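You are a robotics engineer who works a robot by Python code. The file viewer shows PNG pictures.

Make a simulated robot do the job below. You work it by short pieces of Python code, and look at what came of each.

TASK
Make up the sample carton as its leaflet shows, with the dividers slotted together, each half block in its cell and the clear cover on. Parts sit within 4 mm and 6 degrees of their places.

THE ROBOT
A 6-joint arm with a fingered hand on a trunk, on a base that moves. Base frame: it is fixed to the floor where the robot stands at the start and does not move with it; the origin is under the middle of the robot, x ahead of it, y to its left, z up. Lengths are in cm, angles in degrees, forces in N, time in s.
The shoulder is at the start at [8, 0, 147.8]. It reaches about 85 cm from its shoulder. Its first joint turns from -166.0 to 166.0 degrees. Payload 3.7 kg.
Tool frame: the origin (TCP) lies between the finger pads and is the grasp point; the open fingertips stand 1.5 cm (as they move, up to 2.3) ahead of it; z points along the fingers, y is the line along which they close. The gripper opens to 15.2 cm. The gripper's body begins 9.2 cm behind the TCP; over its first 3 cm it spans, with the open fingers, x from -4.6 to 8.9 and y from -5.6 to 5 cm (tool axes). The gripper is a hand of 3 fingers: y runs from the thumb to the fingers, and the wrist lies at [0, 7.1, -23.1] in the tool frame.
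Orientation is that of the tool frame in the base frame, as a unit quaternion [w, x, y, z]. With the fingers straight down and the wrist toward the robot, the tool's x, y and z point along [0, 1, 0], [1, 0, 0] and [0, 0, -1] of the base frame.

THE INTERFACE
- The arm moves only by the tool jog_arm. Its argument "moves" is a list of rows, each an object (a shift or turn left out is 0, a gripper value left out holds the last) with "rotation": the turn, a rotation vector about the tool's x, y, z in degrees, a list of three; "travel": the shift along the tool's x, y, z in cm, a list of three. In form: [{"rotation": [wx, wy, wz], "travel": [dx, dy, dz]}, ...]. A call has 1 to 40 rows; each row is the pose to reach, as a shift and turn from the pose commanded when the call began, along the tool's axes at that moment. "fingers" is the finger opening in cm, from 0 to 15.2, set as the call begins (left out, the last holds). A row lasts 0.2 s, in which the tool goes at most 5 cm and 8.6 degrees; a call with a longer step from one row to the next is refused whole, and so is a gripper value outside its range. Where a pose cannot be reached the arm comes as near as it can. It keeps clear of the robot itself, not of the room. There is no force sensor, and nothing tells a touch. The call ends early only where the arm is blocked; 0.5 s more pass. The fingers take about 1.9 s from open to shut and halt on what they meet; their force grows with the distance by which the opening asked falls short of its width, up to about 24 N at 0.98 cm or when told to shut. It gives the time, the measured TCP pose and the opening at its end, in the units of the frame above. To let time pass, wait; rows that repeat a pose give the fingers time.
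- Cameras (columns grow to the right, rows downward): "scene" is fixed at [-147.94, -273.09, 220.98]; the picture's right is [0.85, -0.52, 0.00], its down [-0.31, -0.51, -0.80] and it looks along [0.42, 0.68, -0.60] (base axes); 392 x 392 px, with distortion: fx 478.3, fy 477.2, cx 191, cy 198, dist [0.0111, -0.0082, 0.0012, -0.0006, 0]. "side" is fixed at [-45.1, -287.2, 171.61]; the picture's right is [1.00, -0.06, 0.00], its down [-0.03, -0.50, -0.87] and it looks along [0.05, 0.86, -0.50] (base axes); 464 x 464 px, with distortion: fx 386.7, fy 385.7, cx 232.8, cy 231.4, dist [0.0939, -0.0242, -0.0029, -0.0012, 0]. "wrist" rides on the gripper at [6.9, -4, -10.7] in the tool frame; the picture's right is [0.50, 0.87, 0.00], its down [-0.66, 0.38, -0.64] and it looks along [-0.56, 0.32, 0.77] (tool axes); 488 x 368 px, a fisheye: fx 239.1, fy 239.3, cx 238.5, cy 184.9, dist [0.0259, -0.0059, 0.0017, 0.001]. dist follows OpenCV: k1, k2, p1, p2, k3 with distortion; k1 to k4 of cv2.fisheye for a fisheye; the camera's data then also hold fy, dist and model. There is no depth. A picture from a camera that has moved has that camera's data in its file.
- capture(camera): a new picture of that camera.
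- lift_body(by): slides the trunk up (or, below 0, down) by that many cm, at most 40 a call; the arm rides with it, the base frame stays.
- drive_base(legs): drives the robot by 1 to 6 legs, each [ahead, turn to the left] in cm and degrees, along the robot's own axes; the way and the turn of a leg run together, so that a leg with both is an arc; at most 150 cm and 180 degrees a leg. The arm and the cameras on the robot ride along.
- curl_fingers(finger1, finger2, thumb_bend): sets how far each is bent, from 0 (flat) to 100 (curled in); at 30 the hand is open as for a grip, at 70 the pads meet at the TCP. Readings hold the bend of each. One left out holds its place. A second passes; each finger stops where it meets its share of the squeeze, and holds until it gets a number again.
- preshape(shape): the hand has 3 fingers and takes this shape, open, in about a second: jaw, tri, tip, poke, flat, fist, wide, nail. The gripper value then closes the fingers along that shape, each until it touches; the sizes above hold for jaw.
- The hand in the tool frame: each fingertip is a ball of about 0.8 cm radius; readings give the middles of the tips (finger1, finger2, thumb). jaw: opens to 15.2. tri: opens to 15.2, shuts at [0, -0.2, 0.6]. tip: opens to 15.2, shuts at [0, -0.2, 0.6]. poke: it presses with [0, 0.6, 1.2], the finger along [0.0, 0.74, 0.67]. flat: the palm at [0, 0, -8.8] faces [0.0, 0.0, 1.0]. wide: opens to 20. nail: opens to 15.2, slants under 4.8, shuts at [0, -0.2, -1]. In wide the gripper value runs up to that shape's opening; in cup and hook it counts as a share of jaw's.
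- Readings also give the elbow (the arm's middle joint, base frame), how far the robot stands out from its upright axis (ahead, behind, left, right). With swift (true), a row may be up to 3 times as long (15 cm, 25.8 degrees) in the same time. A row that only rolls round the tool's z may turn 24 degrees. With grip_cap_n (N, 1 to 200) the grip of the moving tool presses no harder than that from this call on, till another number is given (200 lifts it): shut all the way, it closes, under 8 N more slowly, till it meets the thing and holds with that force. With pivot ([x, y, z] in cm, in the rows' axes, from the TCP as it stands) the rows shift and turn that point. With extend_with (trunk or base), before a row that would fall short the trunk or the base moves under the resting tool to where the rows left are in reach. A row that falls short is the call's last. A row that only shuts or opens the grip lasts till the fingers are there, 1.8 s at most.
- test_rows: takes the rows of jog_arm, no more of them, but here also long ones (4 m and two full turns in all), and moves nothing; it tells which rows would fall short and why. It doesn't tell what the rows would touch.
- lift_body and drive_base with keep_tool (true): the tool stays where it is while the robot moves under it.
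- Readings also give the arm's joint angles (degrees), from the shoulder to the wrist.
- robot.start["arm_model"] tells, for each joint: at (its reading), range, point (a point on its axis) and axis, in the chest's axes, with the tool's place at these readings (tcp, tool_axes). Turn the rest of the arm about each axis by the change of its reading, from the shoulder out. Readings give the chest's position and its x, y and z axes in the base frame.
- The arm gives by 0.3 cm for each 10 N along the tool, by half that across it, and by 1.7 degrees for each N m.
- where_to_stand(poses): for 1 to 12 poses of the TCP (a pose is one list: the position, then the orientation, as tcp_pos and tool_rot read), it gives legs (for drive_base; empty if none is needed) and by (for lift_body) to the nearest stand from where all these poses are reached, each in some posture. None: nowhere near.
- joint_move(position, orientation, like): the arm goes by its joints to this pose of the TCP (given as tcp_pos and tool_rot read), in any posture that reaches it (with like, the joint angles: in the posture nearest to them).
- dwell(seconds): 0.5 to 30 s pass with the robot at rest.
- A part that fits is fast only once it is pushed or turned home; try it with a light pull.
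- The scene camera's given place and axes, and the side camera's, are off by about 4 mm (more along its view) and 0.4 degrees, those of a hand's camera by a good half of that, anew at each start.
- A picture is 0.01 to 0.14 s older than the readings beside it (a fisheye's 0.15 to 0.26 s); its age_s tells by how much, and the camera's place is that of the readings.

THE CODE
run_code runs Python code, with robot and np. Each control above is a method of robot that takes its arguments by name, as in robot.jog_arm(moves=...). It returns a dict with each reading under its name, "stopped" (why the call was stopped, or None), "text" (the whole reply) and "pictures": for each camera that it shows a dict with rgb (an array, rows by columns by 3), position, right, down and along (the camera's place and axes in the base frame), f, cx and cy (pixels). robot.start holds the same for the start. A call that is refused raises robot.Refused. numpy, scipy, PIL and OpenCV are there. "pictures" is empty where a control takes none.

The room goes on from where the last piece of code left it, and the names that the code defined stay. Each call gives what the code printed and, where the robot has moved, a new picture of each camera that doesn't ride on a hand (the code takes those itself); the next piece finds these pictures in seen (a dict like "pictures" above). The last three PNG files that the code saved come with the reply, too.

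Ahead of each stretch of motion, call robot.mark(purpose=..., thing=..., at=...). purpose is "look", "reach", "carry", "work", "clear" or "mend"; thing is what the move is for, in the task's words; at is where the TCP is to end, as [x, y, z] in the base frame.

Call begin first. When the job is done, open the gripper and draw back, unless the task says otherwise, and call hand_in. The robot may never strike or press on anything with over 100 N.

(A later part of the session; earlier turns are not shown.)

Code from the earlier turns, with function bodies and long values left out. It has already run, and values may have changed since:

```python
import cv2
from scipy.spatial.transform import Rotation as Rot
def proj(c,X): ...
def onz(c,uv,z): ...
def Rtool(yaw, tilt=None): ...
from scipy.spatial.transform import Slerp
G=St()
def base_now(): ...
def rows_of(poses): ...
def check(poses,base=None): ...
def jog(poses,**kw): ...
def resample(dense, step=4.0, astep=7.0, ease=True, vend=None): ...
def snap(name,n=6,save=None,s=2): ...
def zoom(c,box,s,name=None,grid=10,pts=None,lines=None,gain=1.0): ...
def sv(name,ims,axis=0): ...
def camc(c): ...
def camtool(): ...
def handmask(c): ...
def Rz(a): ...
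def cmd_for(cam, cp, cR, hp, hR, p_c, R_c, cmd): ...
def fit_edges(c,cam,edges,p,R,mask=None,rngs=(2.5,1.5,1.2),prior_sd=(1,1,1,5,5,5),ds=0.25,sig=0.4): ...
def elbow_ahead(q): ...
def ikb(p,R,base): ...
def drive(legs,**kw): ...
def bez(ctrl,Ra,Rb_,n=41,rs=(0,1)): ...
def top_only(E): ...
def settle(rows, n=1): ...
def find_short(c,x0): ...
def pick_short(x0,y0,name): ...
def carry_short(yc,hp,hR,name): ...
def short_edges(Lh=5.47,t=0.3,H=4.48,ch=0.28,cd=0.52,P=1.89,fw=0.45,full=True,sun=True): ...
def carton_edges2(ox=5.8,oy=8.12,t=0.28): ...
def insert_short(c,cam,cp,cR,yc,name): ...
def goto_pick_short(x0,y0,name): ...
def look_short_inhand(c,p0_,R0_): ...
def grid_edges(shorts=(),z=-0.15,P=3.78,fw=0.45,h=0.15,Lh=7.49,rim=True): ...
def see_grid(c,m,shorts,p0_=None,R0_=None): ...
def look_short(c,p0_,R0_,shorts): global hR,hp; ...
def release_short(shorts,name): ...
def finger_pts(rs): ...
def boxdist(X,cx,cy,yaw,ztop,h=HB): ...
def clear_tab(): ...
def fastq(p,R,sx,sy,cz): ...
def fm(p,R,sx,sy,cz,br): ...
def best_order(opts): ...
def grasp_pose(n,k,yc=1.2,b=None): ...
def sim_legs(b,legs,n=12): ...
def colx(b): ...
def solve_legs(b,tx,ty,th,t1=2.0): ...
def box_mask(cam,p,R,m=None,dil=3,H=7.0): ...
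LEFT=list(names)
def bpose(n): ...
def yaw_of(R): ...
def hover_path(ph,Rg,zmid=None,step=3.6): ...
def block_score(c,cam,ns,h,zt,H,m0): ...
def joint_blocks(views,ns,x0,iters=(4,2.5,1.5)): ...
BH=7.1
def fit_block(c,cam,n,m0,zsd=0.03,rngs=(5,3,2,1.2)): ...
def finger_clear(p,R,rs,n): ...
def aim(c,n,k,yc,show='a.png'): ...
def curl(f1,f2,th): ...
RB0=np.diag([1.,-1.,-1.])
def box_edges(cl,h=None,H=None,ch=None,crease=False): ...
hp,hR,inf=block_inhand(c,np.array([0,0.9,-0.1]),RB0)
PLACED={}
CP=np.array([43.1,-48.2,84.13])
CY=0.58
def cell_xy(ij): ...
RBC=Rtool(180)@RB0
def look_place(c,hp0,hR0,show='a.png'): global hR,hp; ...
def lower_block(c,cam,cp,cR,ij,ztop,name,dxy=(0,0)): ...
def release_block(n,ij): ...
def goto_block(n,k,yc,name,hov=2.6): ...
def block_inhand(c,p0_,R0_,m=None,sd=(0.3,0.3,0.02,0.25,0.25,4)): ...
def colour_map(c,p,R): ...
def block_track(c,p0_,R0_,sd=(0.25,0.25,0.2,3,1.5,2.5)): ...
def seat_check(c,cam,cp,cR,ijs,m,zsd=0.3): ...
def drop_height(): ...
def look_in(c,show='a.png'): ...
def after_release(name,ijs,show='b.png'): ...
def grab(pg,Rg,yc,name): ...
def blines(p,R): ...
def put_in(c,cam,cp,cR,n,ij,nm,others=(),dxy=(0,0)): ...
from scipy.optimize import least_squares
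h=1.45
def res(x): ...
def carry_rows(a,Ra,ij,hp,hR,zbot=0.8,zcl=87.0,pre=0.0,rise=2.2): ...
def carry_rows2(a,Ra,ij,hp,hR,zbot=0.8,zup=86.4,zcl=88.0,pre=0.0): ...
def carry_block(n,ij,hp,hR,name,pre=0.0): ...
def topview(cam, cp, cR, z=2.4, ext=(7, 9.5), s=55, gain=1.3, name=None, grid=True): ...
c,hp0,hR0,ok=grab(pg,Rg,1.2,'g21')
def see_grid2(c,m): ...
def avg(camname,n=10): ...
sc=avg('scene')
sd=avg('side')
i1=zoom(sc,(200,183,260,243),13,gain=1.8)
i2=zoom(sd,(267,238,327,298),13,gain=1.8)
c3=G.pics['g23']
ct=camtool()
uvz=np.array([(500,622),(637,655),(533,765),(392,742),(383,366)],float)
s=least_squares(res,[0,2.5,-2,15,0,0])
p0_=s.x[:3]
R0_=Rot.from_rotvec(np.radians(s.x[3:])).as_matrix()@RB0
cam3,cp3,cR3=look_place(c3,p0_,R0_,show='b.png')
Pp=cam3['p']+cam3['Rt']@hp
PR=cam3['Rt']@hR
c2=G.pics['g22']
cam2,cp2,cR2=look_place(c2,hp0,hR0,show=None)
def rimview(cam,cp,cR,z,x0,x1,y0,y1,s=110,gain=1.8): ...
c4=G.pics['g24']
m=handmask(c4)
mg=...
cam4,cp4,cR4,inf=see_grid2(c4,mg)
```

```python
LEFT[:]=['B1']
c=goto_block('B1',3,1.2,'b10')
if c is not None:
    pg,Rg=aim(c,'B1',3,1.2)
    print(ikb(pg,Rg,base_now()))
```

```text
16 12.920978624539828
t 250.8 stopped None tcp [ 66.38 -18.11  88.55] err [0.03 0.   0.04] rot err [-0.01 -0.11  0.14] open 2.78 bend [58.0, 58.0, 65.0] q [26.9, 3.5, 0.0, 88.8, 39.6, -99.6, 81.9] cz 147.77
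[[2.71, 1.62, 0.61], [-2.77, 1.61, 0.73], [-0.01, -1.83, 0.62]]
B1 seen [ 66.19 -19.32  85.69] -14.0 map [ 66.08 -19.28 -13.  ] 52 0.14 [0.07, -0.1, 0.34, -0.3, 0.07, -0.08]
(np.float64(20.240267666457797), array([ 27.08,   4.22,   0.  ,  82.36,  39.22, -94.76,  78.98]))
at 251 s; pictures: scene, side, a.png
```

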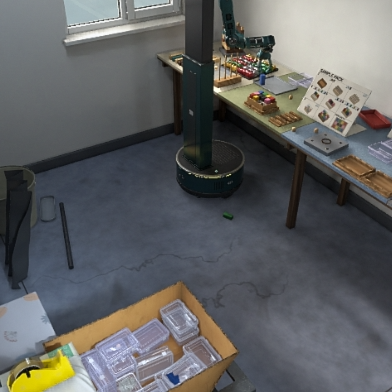

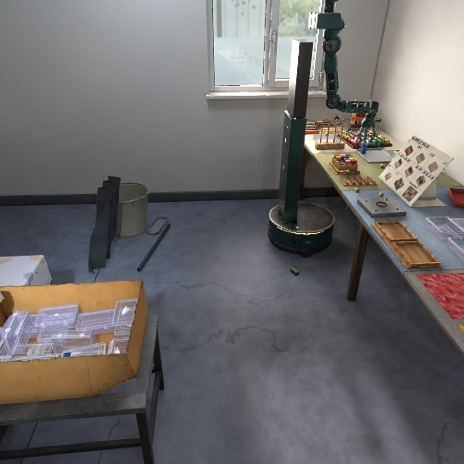

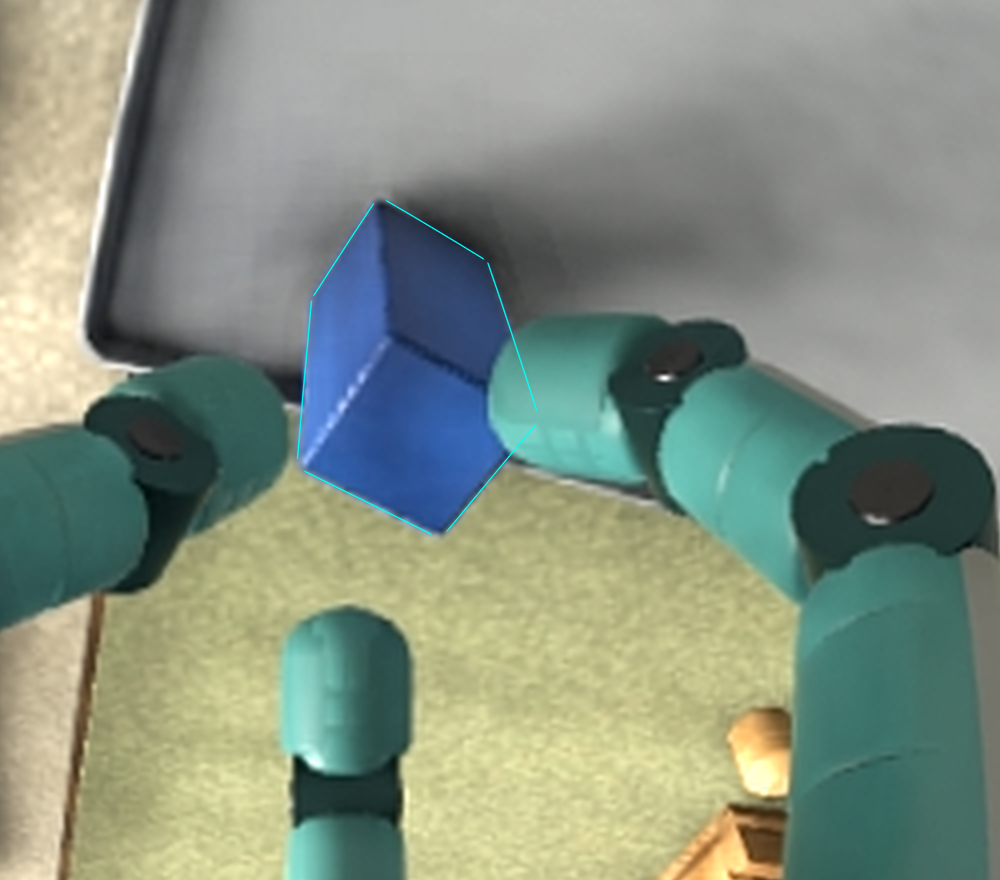

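```python
c,hp0,hR0,ok=grab(pg,Rg,1.2,'b11')
if ok:
    c2=carry_block('B1',(2,3),hp0,RB0,'b12')
    if c2 is not None:
        c=c2; cam,cp,cR=look_place(c,hp0,hR0)
        sv('t.png',[rimview(cam,cp,cR,-0.1,-6.5,-1,-8.5,1)],0)
```

```text
t 251.9 stopped None tcp [ 66.39 -18.49  85.83] err [-0.08 -0.23 -0.04] rot err [ 0.06 -0.05  0.04] open 2.78 bend [58.0, 58.0, 65.0] q [27.2, 4.3, 0.0, 82.1, 39.2, -94.6, 78.7] cz 147.77
t 253.2 stopped None tcp [ 66.39 -18.48  85.88] err [-0.08 -0.22  0.01] rot err [ 0.06 -0.05  0.04] open 1.74 bend [60.0, 60.0, 69.0] q [27.2, 4.2, 0.0, 82.2, 39.2, -94.7, 78.7] cz 147.78
[[2.28, 1.32, 1.02], [-2.21, 1.29, 1.05], [-0.03, -1.12, 0.69]]
in hand [-0.    1.24  0.13] [ 0.15 -0.11 -1.1 ] 46 0.25 [-0.31, 0.05, -0.05, -0.02, 0.08, -0.07, -0.3, -0.14]
pinch width 4.49 ok True
22 3.413080910144515
t 257.9 stopped None tcp [ 40.76 -54.13  92.29] err [ 0.14 -0.23  0.13] rot err [ 0.    0.   -0.01] open 1.67 bend [60.0, 60.0, 69.0] q [94.6, 22.9, 0.0, 69.2, 40.0, -94.0, 88.5] cz 147.77
[[2.28, 1.32, 1.02], [-2.18, 1.32, 1.08], [0.01, -0.97, 0.63]]
  by colour [0.14 1.23 0.2 ] [ 1.57 -0.9   0.19] 32 [-0.14, -0.06, -0.08, -0.47, -2.8, -1.75]
in hand [0.12 1.18 0.14] [ 2.57 -0.29  0.67] 31 0.23 [-0.69, 0.0, -0.2, 0.28, -0.07, 0.49, 0.0, -0.55]
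grid [ 43.09 -48.34  84.28] [-0.01  0.    0.58] 43 0.2 [-0.29, 0.34, -0.86, -0.06, -0.11, 0.11, -0.09, 0.05]
bottom [-3.31 -5.7   0.7 ] top [-3.63 -5.74  7.79] [ 0.33 -2.57 -0.69] tcp [-2.45 -5.62  7.94]
at 258 s; pictures: scene, side, b.png, a.png, t.png
```

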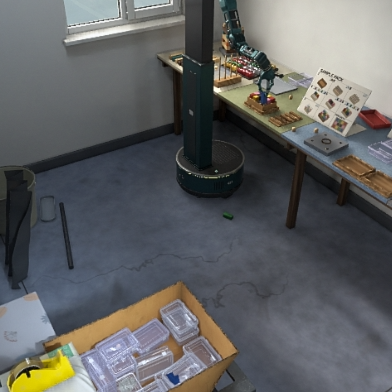

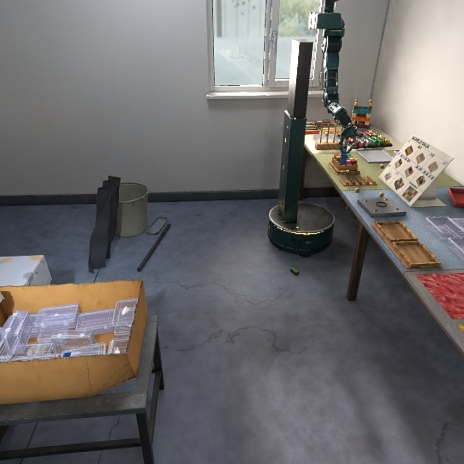

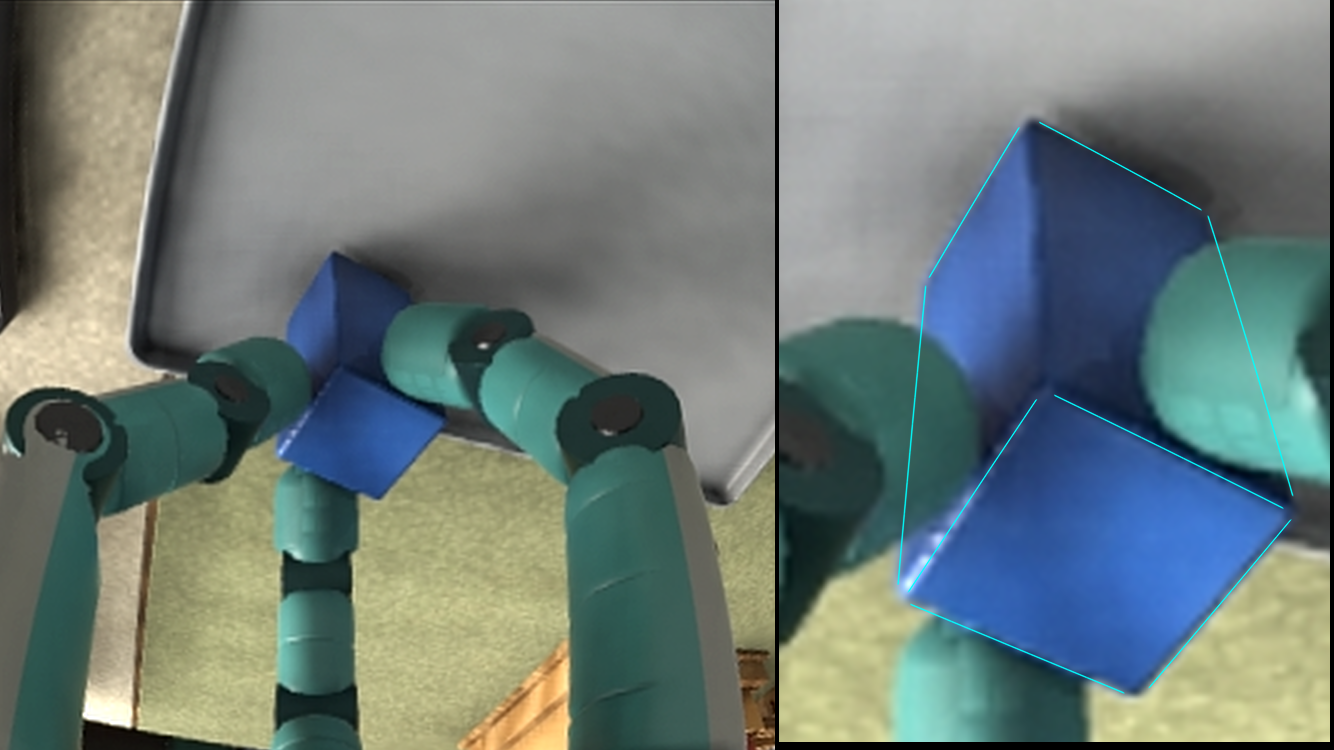

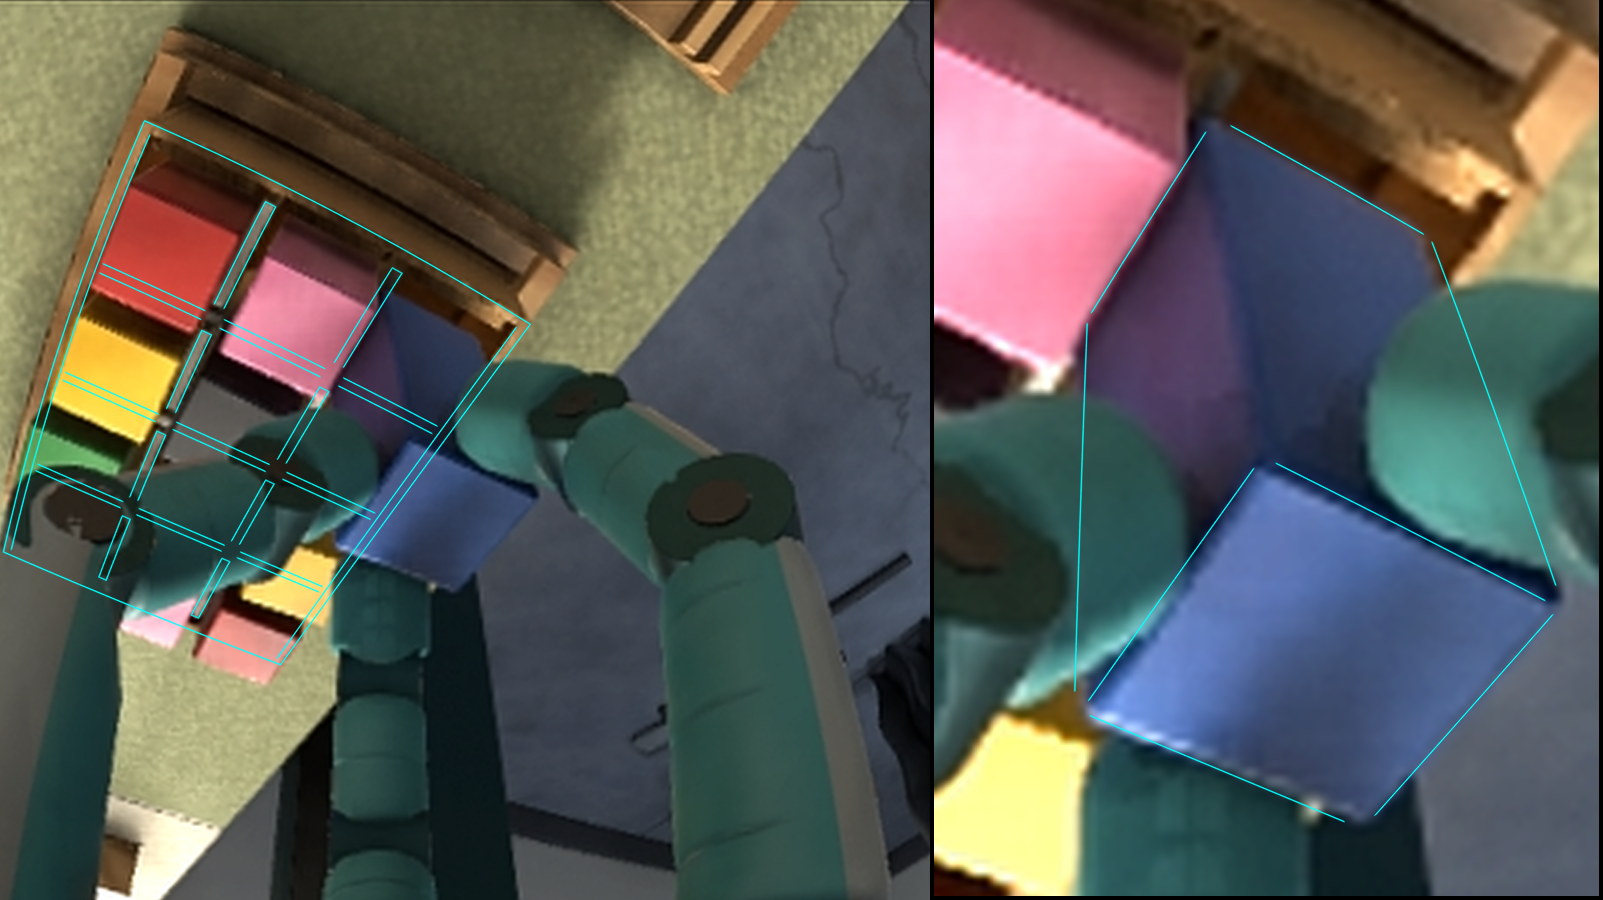

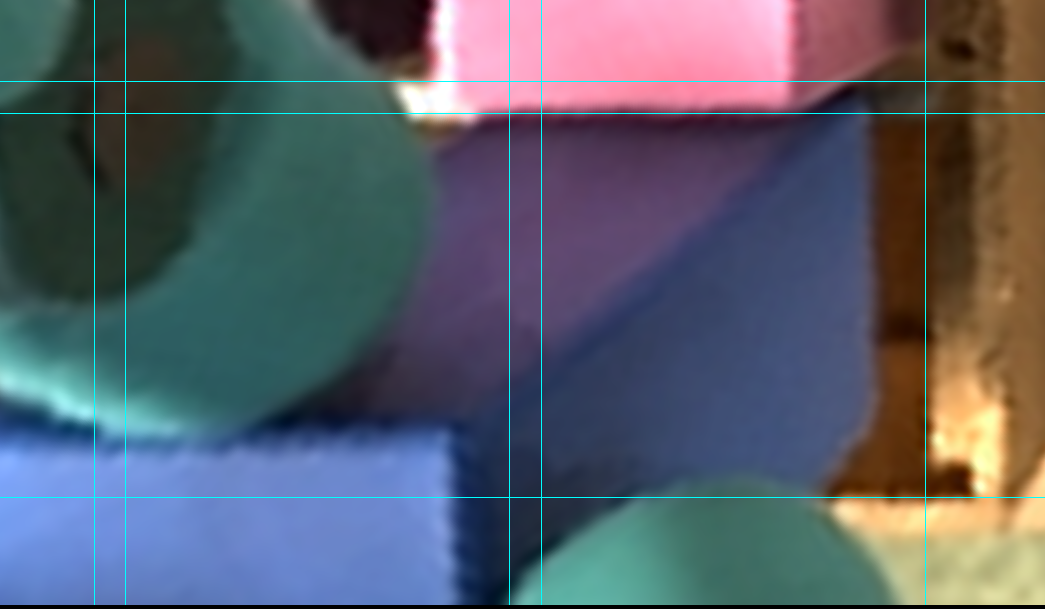

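```python
ct=camtool(); ct['rgb']=c['rgb']
uvz=np.array([(1262-934,468),(1556-934,604),(1365-934,822),(1086-934,712),(1212-934,119),(1419-934,238)],float)
uv=(uvz+0.5)/7-0.5+[200,80]
T=np.array([(h,-h,0),(h,h,0),(-h,h,0),(-h,-h,0),(h,-h,7.05),(h,h,7.05)])
s=least_squares(res,[0,1.3,0.2,3,0,0]); print(s.x,np.round(s.fun,1))
p0_=s.x[:3]; R0_=Rot.from_rotvec(np.radians(s.x[3:])).as_matrix()@RB0
E=box_edges(R0_.T@(ct['position']-p0_),crease=True)
m=handmask(c); mm=box_mask(camc(c),cp+cR@np.r_[cell_xy((1,3))+[-0.1,0.05],2.4],cR,m,2,H=2.3)
p,R,inf=fit_edges(c,ct,E,p0_,R0_,mm,rngs=(2,1.5,1.2),prior_sd=(0.1,0.1,0.08,1,0.6,1.5),sig=0.7)
print(p,np.degrees(Rot.from_matrix(R@RB0.T).as_rotvec()),inf['n'],inf['per'])
Pp=cam['p']+cam['Rt']@p; PR=cam['Rt']@R
print('bottom',cR.T@(Pp+PR@[0,0,-BH]-cp),'top',cR.T@(Pp-cp),np.degrees(Rot.from_matrix(cR.T@PR@RBC.T).as_rotvec()))
ct['rgb']=(255*(np.clip(c['rgb'].astype(float)/255*1.6,0,1))**0.8).astype(np.uint8)
sv('a.png',[zoom(ct,(200,80,295,208),7),zoom(ct,(200,80,295,208),7,lines=inf['lines'])],1)
hpn,hRn=p,R
```

```text
[-0.13  1.38  0.55  4.11  0.66  0.21] [ 0.2 -0.4 -0.2  0.3 -0.2 -0.1  0.1  0.2 -0.3  0.3  0.4 -0.4]
[-0.09  1.36  0.47] [ 4.42  0.77 -0.46] 35 [0.34, None, -0.58, -0.11, -0.13, 0.49, -0.06, -0.33]
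bottom [-3.27 -5.61  0.39] top [-3.81 -5.53  7.47] [-0.73 -4.41  0.44]
at 258 s; pictures: a.png
```

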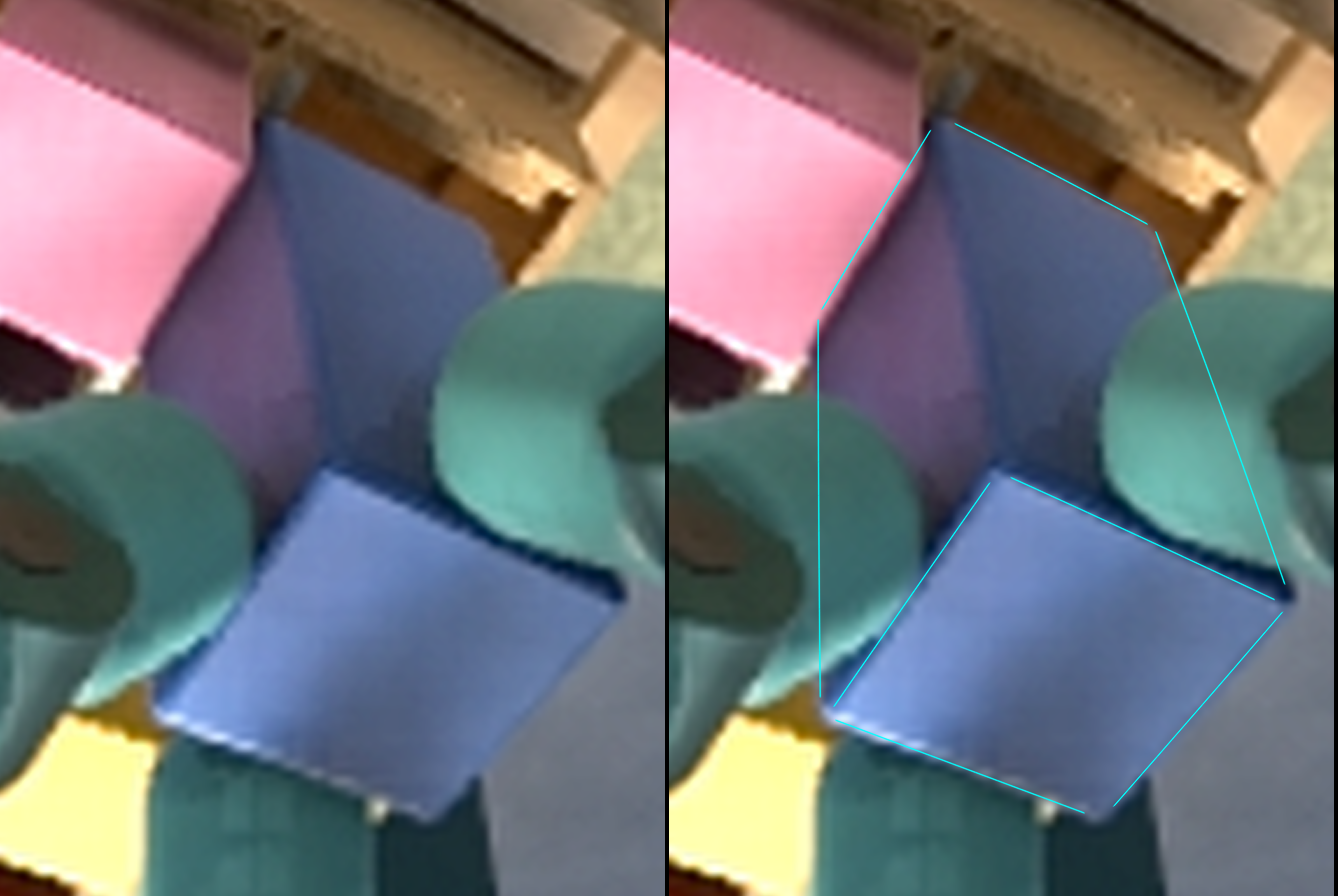

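```python
hp=np.array([-0.04,1.32,0.39]); hR=Rot.from_rotvec(np.radians([4.0,0.5,-0.2])).as_matrix()@RB0
Pp=cam['p']+cam['Rt']@hp; PR=cam['Rt']@hR
print('bottom',cR.T@(Pp+PR@[0,0,-BH]-cp))
z0=(cR.T@(Pp-cp))[2]
tg=cmd_for(cam,cp,cR,hp,hR,np.r_[-3.84,-5.67,z0],RBC,c['cmd'])
sl=Slerp([0,1],Rot.from_matrix([G.R,tg[1]]))
rows=[(G.p+(tg[0]-G.p)*t,sl(t).as_matrix()) for t in (0.7,1.0,1.0)]
jog(rows); print(G.last['fingertips'])
c=snap('b12b',n=10)
def refit(c,p0_,R0_,extra=(),sd=(0.1,0.1,0.06,1.2,0.5,1.2),show='a.png'):
    global hp,hR
    ct=camtool(); cam0=camc(c); m=handmask(c); mm=m
    for ij in extra: mm=box_mask(cam0,CP+Rz(CY)@np.r_[cell_xy(ij)+[-0.1,0],2.4],Rz(CY),mm,2,H=0.3)
    best=None
    for dx in (0,1,-1):
        R1=Rot.from_rotvec(np.radians([dx,0,0])).as_matrix()@R0_
        E=box_edges(R1.T@(ct['position']-p0_),crease=True)
        t=fit_edges(c,ct,E,p0_,R1,mm,rngs=(2.5,1.5,1.2),prior_sd=sd,sig=0.7)
        s_=np.mean([min(abs(v),1.2) if v is not None else 0.6 for v in t[2]['per']])-0.004*t[2]['n']
        if best is None or s_<best[0]: best=(s_,)+t
    _,hp,hR,inf=best
    print('in hand',hp,np.degrees(Rot.from_matrix(hR@RB0.T).as_rotvec()),inf['n'],inf['per'])
    mg=box_mask(ct,hp,hR,m,5)
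    for ij in PLACED: mg=box_mask(cam0,CP+Rz(CY)@np.r_[cell_xy(ij),2.45],Rz(CY),mg,7,H=2.8)
    cam,cp,cR,i2=see_grid2(c,mg)
    Pp=cam['p']+cam['Rt']@hp; PR=cam['Rt']@hR
    print('bottom',cR.T@(Pp+PR@[0,0,-BH]-cp),'top',cR.T@(Pp-cp),np.degrees(Rot.from_matrix(cR.T@PR@RBC.T).as_rotvec()),'tcp',cR.T@(cam['p']-cp))
    ct['rgb']=(255*(np.clip(c['rgb'].astype(float)/255*1.6,0,1))**0.8).astype(np.uint8)
    sv(show,[zoom(cam,(110,0,420,300),3,lines=i2['lines'],gain=1.3),zoom(ct,(200,80,305,215),6.6,lines=inf['lines'])],1)
    return cam,cp,cR
cam,cp,cR=refit(c,hp,hR,[(1,3)])
sv('t.png',[rimview(cam,cp,cR,-0.1,-6.5,-1,-8.5,1)],0)
```

```text
bottom [-3.28 -5.64  0.46]
t 258.8 stopped None tcp [ 40.6  -54.24  92.01] err [ 0.03 -0.25 -0.06] rot err [ 0.12 -0.02 -0.16] open 1.67 bend [60.0, 60.0, 69.0] q [92.5, 23.4, 0.0, 69.2, 36.0, -93.2, 90.9] cz 147.77
[[2.28, 1.32, 1.02], [-2.18, 1.32, 1.08], [0.01, -0.97, 0.63]]
in hand [-0.05  1.31  0.39] [ 5.11  0.61 -0.24] 42 [0.0, -0.09, -0.02, -0.01, -0.07, None, -0.02, -0.17]
grid [ 43.03 -48.31  84.08] [-0.01 -0.    0.56] 50 0.25 [-0.38, -0.59, -0.2, -0.39, 0.44, 0.36, -0.15, -0.02, -0.19, -0.06, -0.08, 0.09]
bottom [-3.68 -5.76  0.47] top [-3.82 -5.75  7.57] [-0.01 -1.11 -0.09] tcp [-2.49 -5.81  7.86]
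at 259 s; pictures: scene, side, a.png, t.png
```

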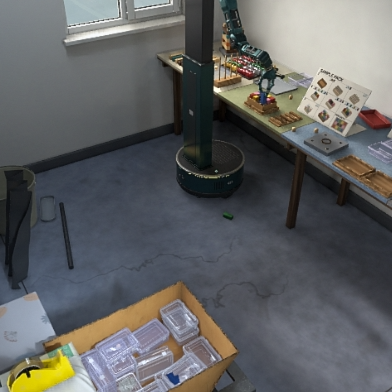

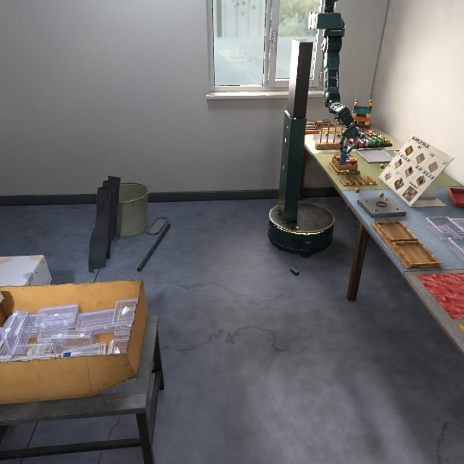

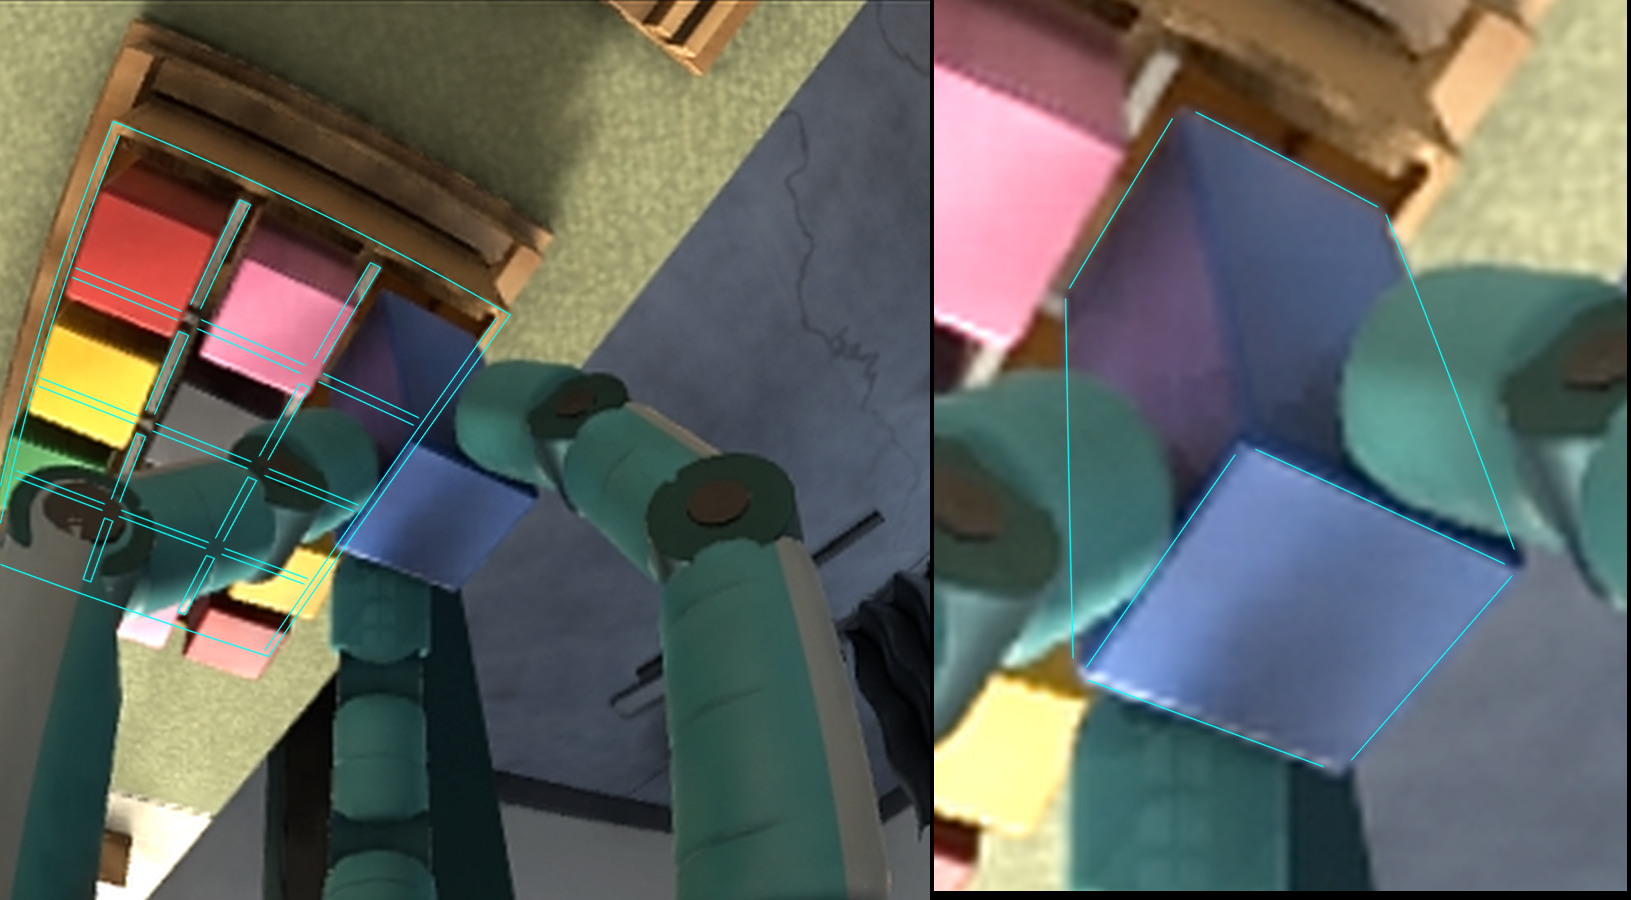

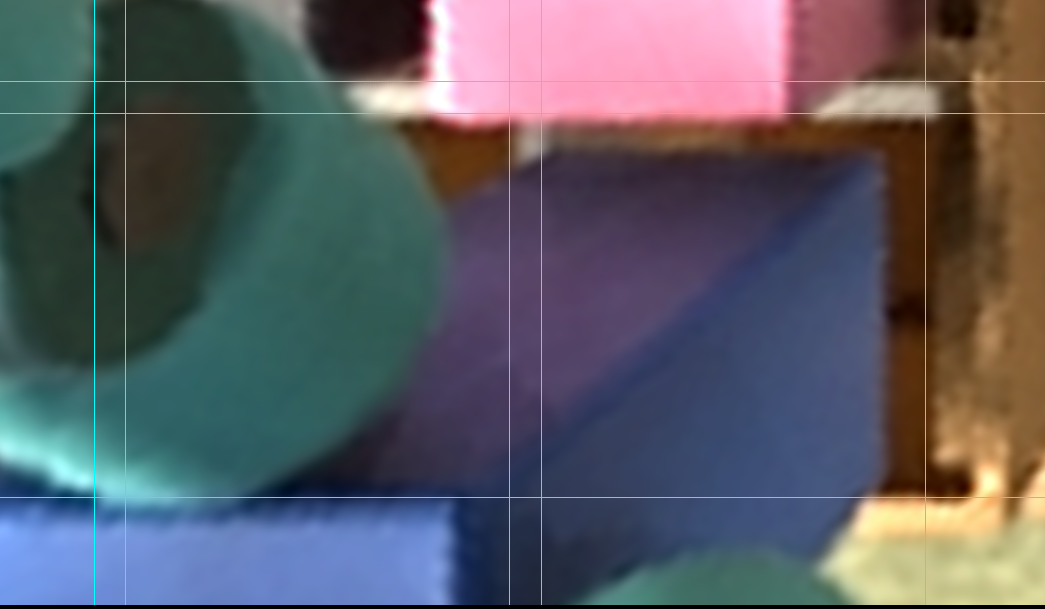

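```python
Pp=cam['p']+cam['Rt']@hp; PR=cam['Rt']@hR
Rb2=Rot.from_rotvec(np.radians([0,-0.6,0])).as_matrix()@RBC; ax=Rb2@[0,0,BH]
# thumb ball lowest point relative to the block's top
t=np.array(G.last['fingertips'][2]); drop=(hR.T@(t-hp))[2]; ztop=2.45+0.12+0.8-drop
ztop=max(ztop,3.6); print('thumb below top',drop,'ztop',ztop)
rows=[cmd_for(cam,cp,cR,hp,hR,np.r_[-3.85,-5.74,zb]+ax,Rb2,c['cmd']) for zb in (0.35,-0.1,-0.8,-1.9,ztop-BH+0.3,ztop-BH)]
jog(rows+[rows[-1]]); print(G.last['fingertips'])
c=snap('b13',n=8); tp=look_in(c)
```

```text
thumb below top -0.4470712038389196 ztop 3.81707120383892
t 260.4 stopped None tcp [ 40.52 -54.17  88.21] err [ 0.05 -0.19 -0.1 ] rot err [-0.2   0.11 -0.08] open 1.67 bend [60.0, 60.0, 69.0] q [92.2, 24.4, 0.0, 59.1, 35.5, -85.6, 85.6] cz 147.77
[[2.28, 1.32, 1.02], [-2.18, 1.32, 1.08], [0.01, -0.97, 0.63]]
grid [ 43.   -47.88  84.14] [-0.  -0.   0.6] 8 0.09 [-0.0, 0.02]
in hand [-0.06  1.34  0.41] [ 5.16  0.54 -0.96] 0.21
top [-3.88 -6.15  3.71] [-0.18 -0.51  0.7 ] tcp [-2.52 -6.21  4.01]
at 260 s; pictures: scene, side, a.png
```

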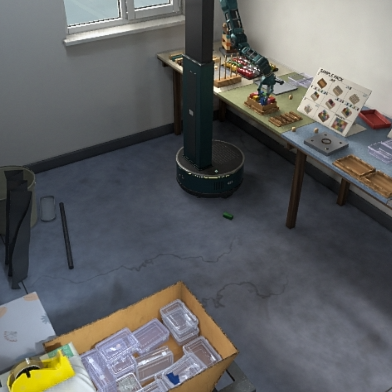

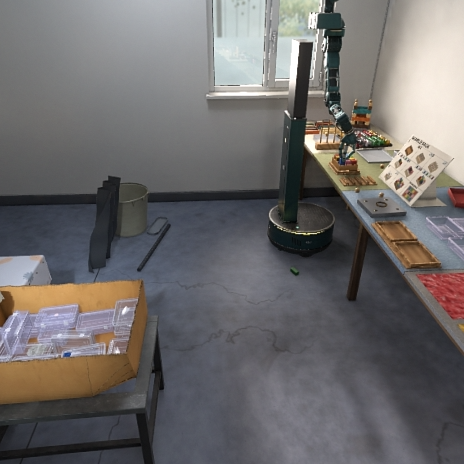

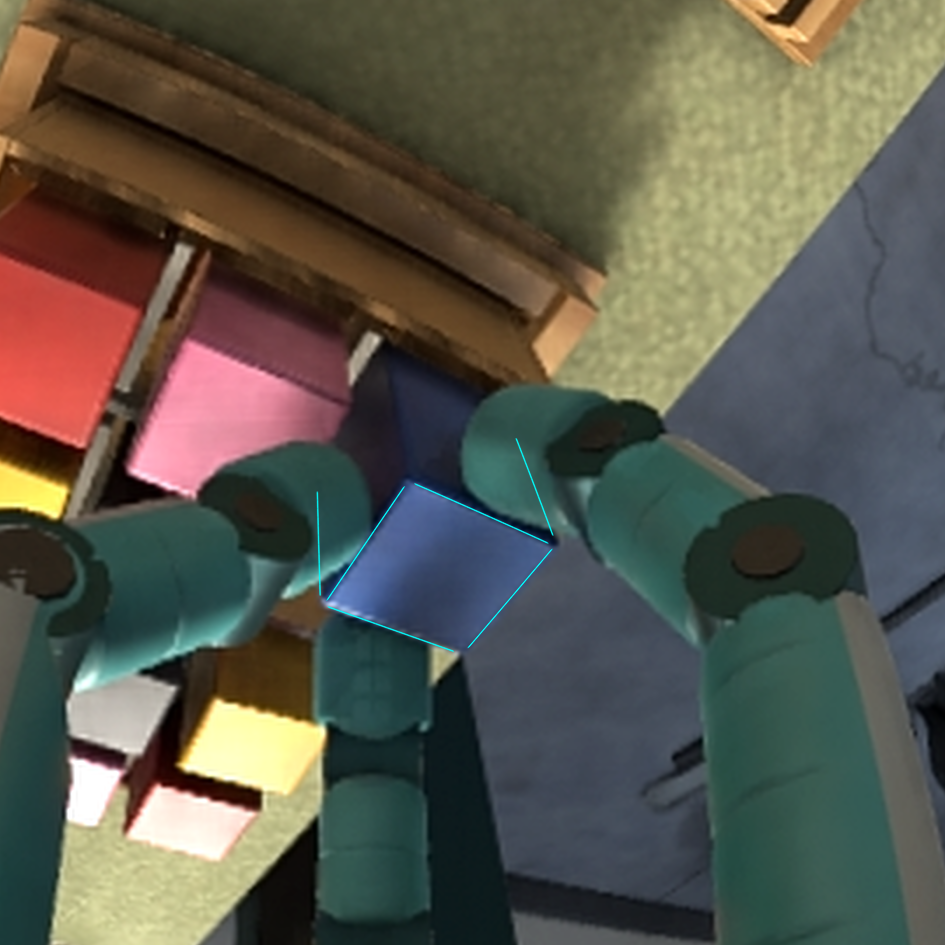

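```python
release_block('B1',(2,3))
c=snap('b14',n=10); cam=camc(c)
cp_=np.array([43.03,-48.3,84.14]); topview(cam,cp_,Rz(CY),s=60,name='t.png'); zoom(cam,(130,10,400,280),3,'a.png',gain=1.3);
```

```text
t 261.7 stopped None tcp [ 40.52 -54.15  88.24] err [ 0.05 -0.17 -0.07] rot err [-0.2   0.11 -0.08] open 2.96 bend [56.0, 56.0, 65.0] q [92.2, 24.4, 0.0, 59.3, 35.5, -85.7, 85.6] cz 147.77
[[2.98, 1.67, 0.83], [-2.79, 1.72, 0.93], [-0.03, -1.64, 0.6]]
at 262 s; pictures: scene, side, t.png, a.png
```

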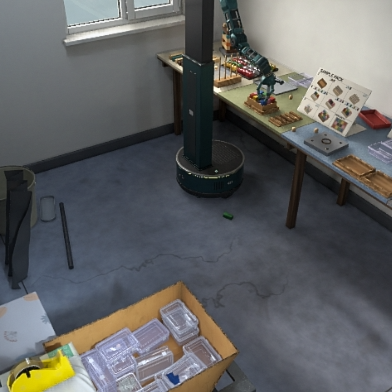

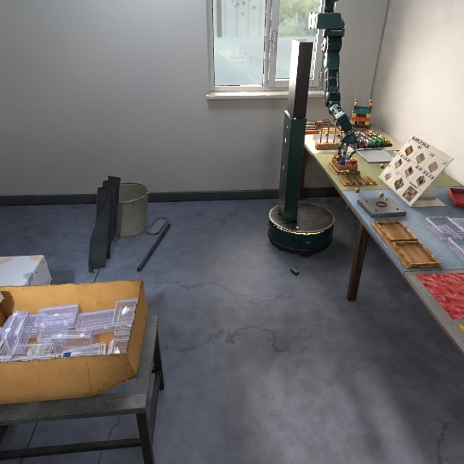

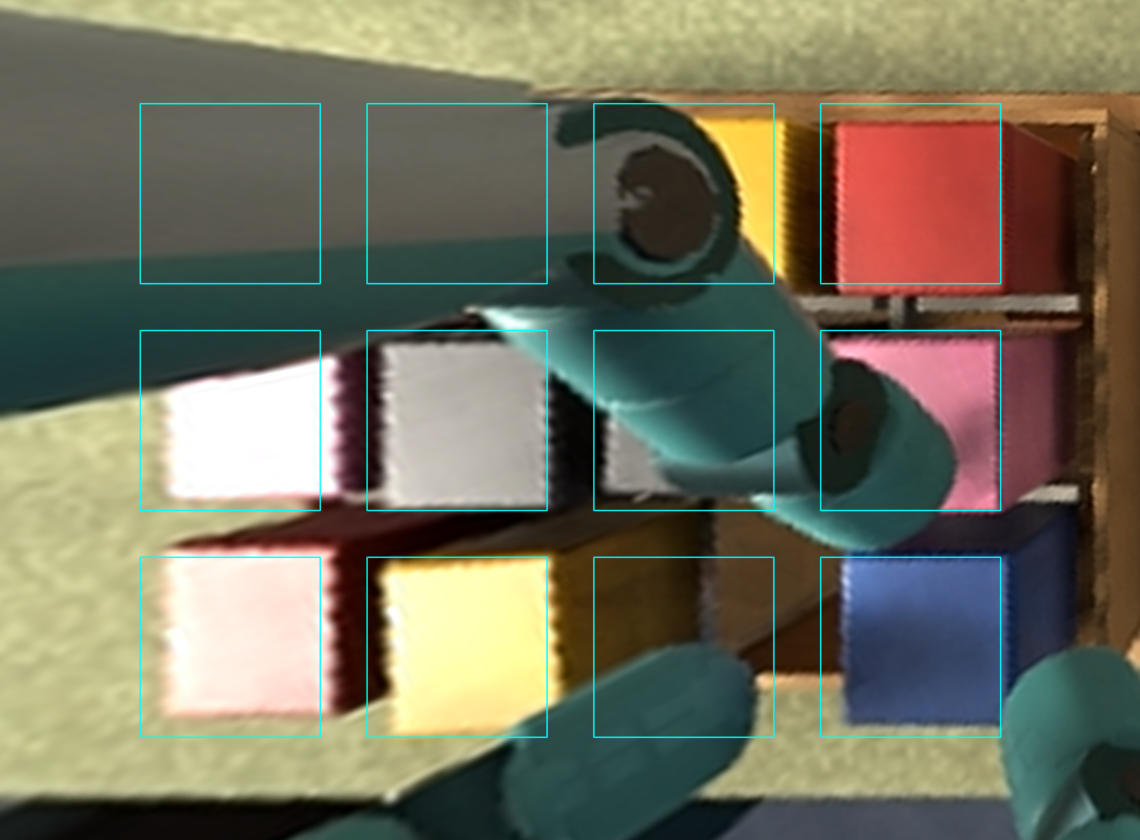

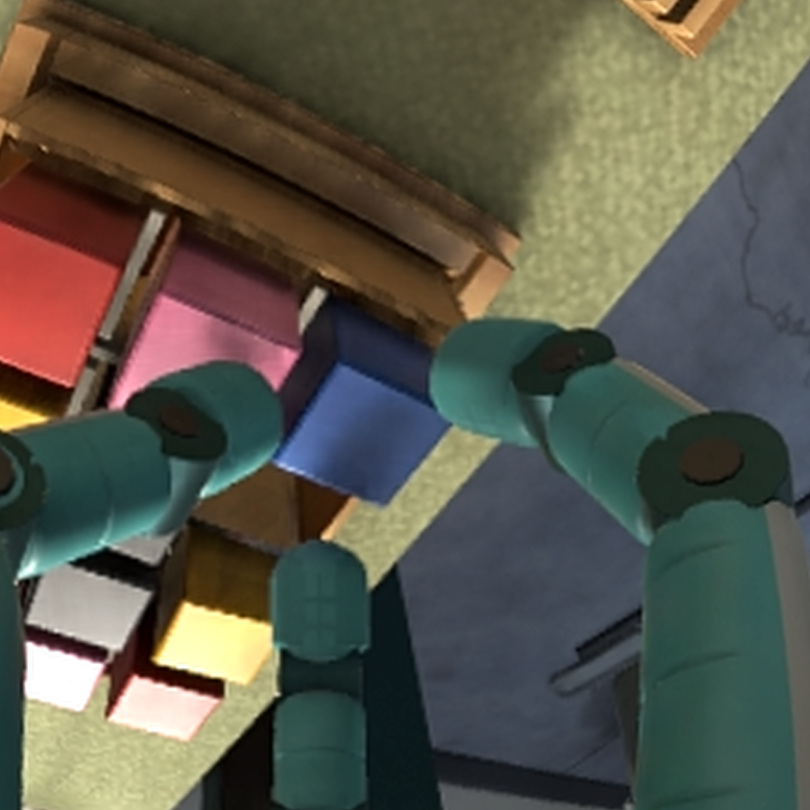

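```python
sc=avg('scene',12); sd=avg('side',12)
def lying(x,y,yaw):
    C=np.array([[a*3.55,b*1.5,z] for a in (1,-1) for b in (1,-1) for z in (0,3.0)])
    return C@Rz(yaw).T+[x,y,0]
def fit_floor(cc,box,x0):
    x0_,y0_,x1_,y1_=box; im=cc['rgb'][y0_:y1_,x0_:x1_].astype(float)
    lin=(im/255)**2.2; bg=np.median(lin.reshape(-1,3),0)
    cov=np.clip(1-lin[...,2]/bg[2],-0.3,1)     # the green block has little blue
    def rend(v):
        uv=(proj(cc,lying(*v[:3]))-[x0_,y0_]+0.5)*12-0.5
        m=np.zeros((im.shape[0]*12,im.shape[1]*12),np.uint8); cv2.fillConvexPoly(m,cv2.convexHull((uv*16).astype(np.int32)),255,cv2.LINE_AA,4)
        return cv2.resize(cv2.GaussianBlur(m.astype(np.float32)/255,(0,0),6),im.shape[1::-1],interpolation=cv2.INTER_AREA)
    g=(im[...,1]-0.5*(im[...,0]+im[...,2]))/(im.sum(2)/3+10); g=g-np.median(g)
    def f(v):
        r=rend(v); a=(r*g).sum()/(r*r).sum(); return (a*r-g).ravel()
    s=least_squares(f,x0,diff_step=None,x_scale=[1,1,5],jac=lambda v:np.array([(f(v+d)-f(v-d))/(2*d.sum()) for d in np.diag([0.15,0.15,2.0])]).T)
    return s.x
print(fit_floor(sc,(216,205,240,229),np.array([18,-53.7,-65.])),fit_floor(sd,(283,259,307,283),np.array([15.3,-55.8,-65.])))
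# how far are the two cameras off at a known point: the hand's TCP / carton
for bx in (0,3,6):
  for cz in (67.8,63.9):
    o=[]
    for yw in (108,116,124):
        R_=Rtool(yw); ctr=np.array([16.5,-55,0]); pin=ctr-2.6*R_[:,1]; tcp=pin-1.27*R_[:,1]+[0,0,2.45]
        base=(bx,-11.53-(27.83-bx)*0.026,1.4,cz)
        m_,q_=ikb(tcp,R_,base); m2,q2=ikb(tcp+7*R_[:,1]+[0,0,6],R_,base)
        o.append((round(m_,1),round(m2,1),None if q_ is None else np.round(q_).astype(int).tolist()))
    print(bx,cz,o)
```

```text
[ 18.12 -53.4  -68.85] [ 15.26 -55.76 -69.69]
0 67.8 [(np.float64(6.0), np.float64(3.2), [81, 25, 0, 44, 10, -29, 166]), (np.float64(21.6), np.float64(16.0), [81, 25, 0, 43, 20, -31, 150]), (np.float64(32.4), np.float64(26.3), [82, 26, 0, 43, 28, -34, 137])]
0 63.9 [(np.float64(3.0), np.float64(2.0), [81, 21, 0, 60, 7, -41, 169]), (np.float64(15.6), np.float64(13.4), [81, 21, 0, 60, 15, -43, 156]), (np.float64(27.2), np.float64(24.2), [82, 21, 0, 59, 22, -45, 145])]
3 67.8 [(np.float64(13.4), np.float64(9.5), [85, 24, 0, 46, 15, -31, 159]), (np.float64(27.9), np.float64(21.9), [86, 24, 0, 45, 24, -33, 144]), (np.float64(28.4), np.float64(24.1), [86, 25, 0, 44, 31, -37, 131])]
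3 63.9 [(np.float64(9.1), np.float64(7.7), [85, 20, 0, 61, 11, -42, 163]), (np.float64(21.2), np.float64(18.8), [86, 20, 0, 61, 18, -44, 151]), (np.float64(28.0), np.float64(24.2), [86, 21, 0, 60, 25, -47, 140])]
6 67.8 [(np.float64(20.6), np.float64(15.8), [89, 23, 0, 46, 19, -32, 151]), (np.float64(25.0), np.float64(23.0), [90, 24, 0, 46, 27, -35, 138]), (np.float64(24.5), np.float64(21.9), [90, 24, 0, 45, 34, -39, 126])]
6 63.9 [(np.float64(15.1), np.float64(13.3), [89, 20, 0, 62, 15, -43, 157]), (np.float64(25.0), np.float64(23.0), [90, 20, 0, 61, 22, -46, 145]), (np.float64(24.6), np.float64(22.0), [90, 20, 0, 60, 28, -49, 135])]
at 262 s; pictures: none, as the robot has not moved
```

```python
robot.mark(purpose='mend',thing='green half block on the floor',at=[15.1,-51.4,2.5])
a=G.p.copy(); tgt=np.array([37.9,-51.0,91.8]); Rt_=Rtool(111)
dense=[(a,G.R)]+bez([a+[0,0,1.2],a+[0,0,3.6],tgt+[0,0,0.4],tgt],G.R,Rt_,n=41,rs=(0.15,1.0))
rows=resample(dense,step=3.0,astep=8.4); print(len(rows),check(rows),[round(r[0][2],1) for r in rows])
tx=robot.test_rows(moves=rows_of(rows))['text']; print(tx)
if tx.startswith('every'):
    jog(rows)
    drive([[-22.8,0]])
    print(G.last['stands out'],G.last['elbow'],G.last['robot x, y, heading'])
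```

```text
11 16.767028713642162 [np.float64(89.7), np.float64(90.8), np.float64(91.2), np.float64(91.5), np.float64(91.7), np.float64(91.8), np.float64(91.9), np.float64(91.9), np.float64(91.9), np.float64(91.9), np.float64(91.8)]
every row is in reach
fingertips at the last pose, as now bent (base frame): [[34.6, -50.5, 90.9], [40.0, -48.4, 90.8], [38.5, -52.7, 91.1]]
t 264.3 stopped None tcp [ 37.92 -51.08  91.7 ] err [ 0.02 -0.08 -0.1 ] rot err [ 0.02 -0.11  0.09] open 2.79 bend [58.0, 58.0, 65.0] q [92.5, 5.6, 0.0, 93.3, 16.0, -61.9, 155.0] cz 147.77
t 266.4 stopped None tcp [ 15.67 -51.74  91.8 ] err [0. 0. 0.] rot err [0. 0. 0.] open 2.79 bend [58.0, 58.0, 65.0] q [92.5, 5.6, 0.0, 93.2, 16.0, -61.9, 155.0] cz 147.88
(5.68, -12.16, np.float64(1.4038868304575594), 147.88)
[26.8, 26.8, 30.4, 48.5] [13.64, -18.45, 113.98] [5.88, -11.97, 1.4]
at 266 s; pictures: scene, side
```

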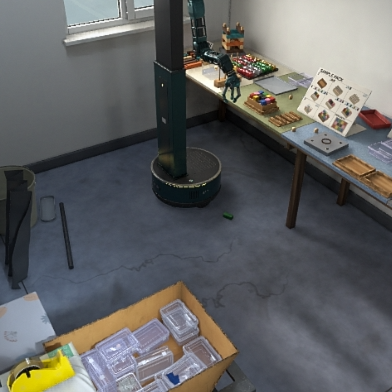

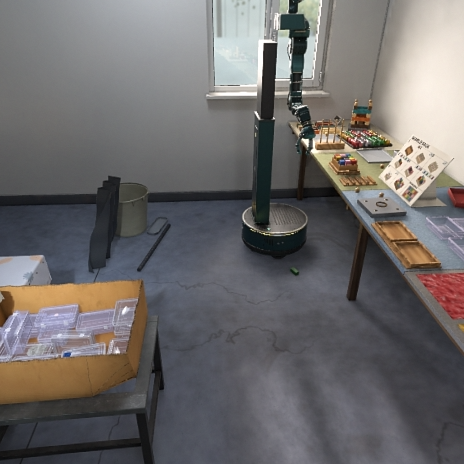

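```python
sd=avg('side',6); c=snap('f0',n=6)
sv('a.png',[zoom(sd,(240,0,360,180),5,gain=1.5,lines=[((30.5,-12,60),(30.5,-12,170)),((30.5,-52,60),(30.5,-52,120)),((30.5,-90,78.35),(30.5,30,78.35)),((22,-12,60),(22,-12,170))]),zoom(camc(c),(0,0,488,368),2.2,gain=1.3,lines=[((30.5,-90,78.35),(30.5,-20,78.35))],pts=lying(16.5,-55,111))],1)
```

```text
at 266 s; pictures: a.png
```

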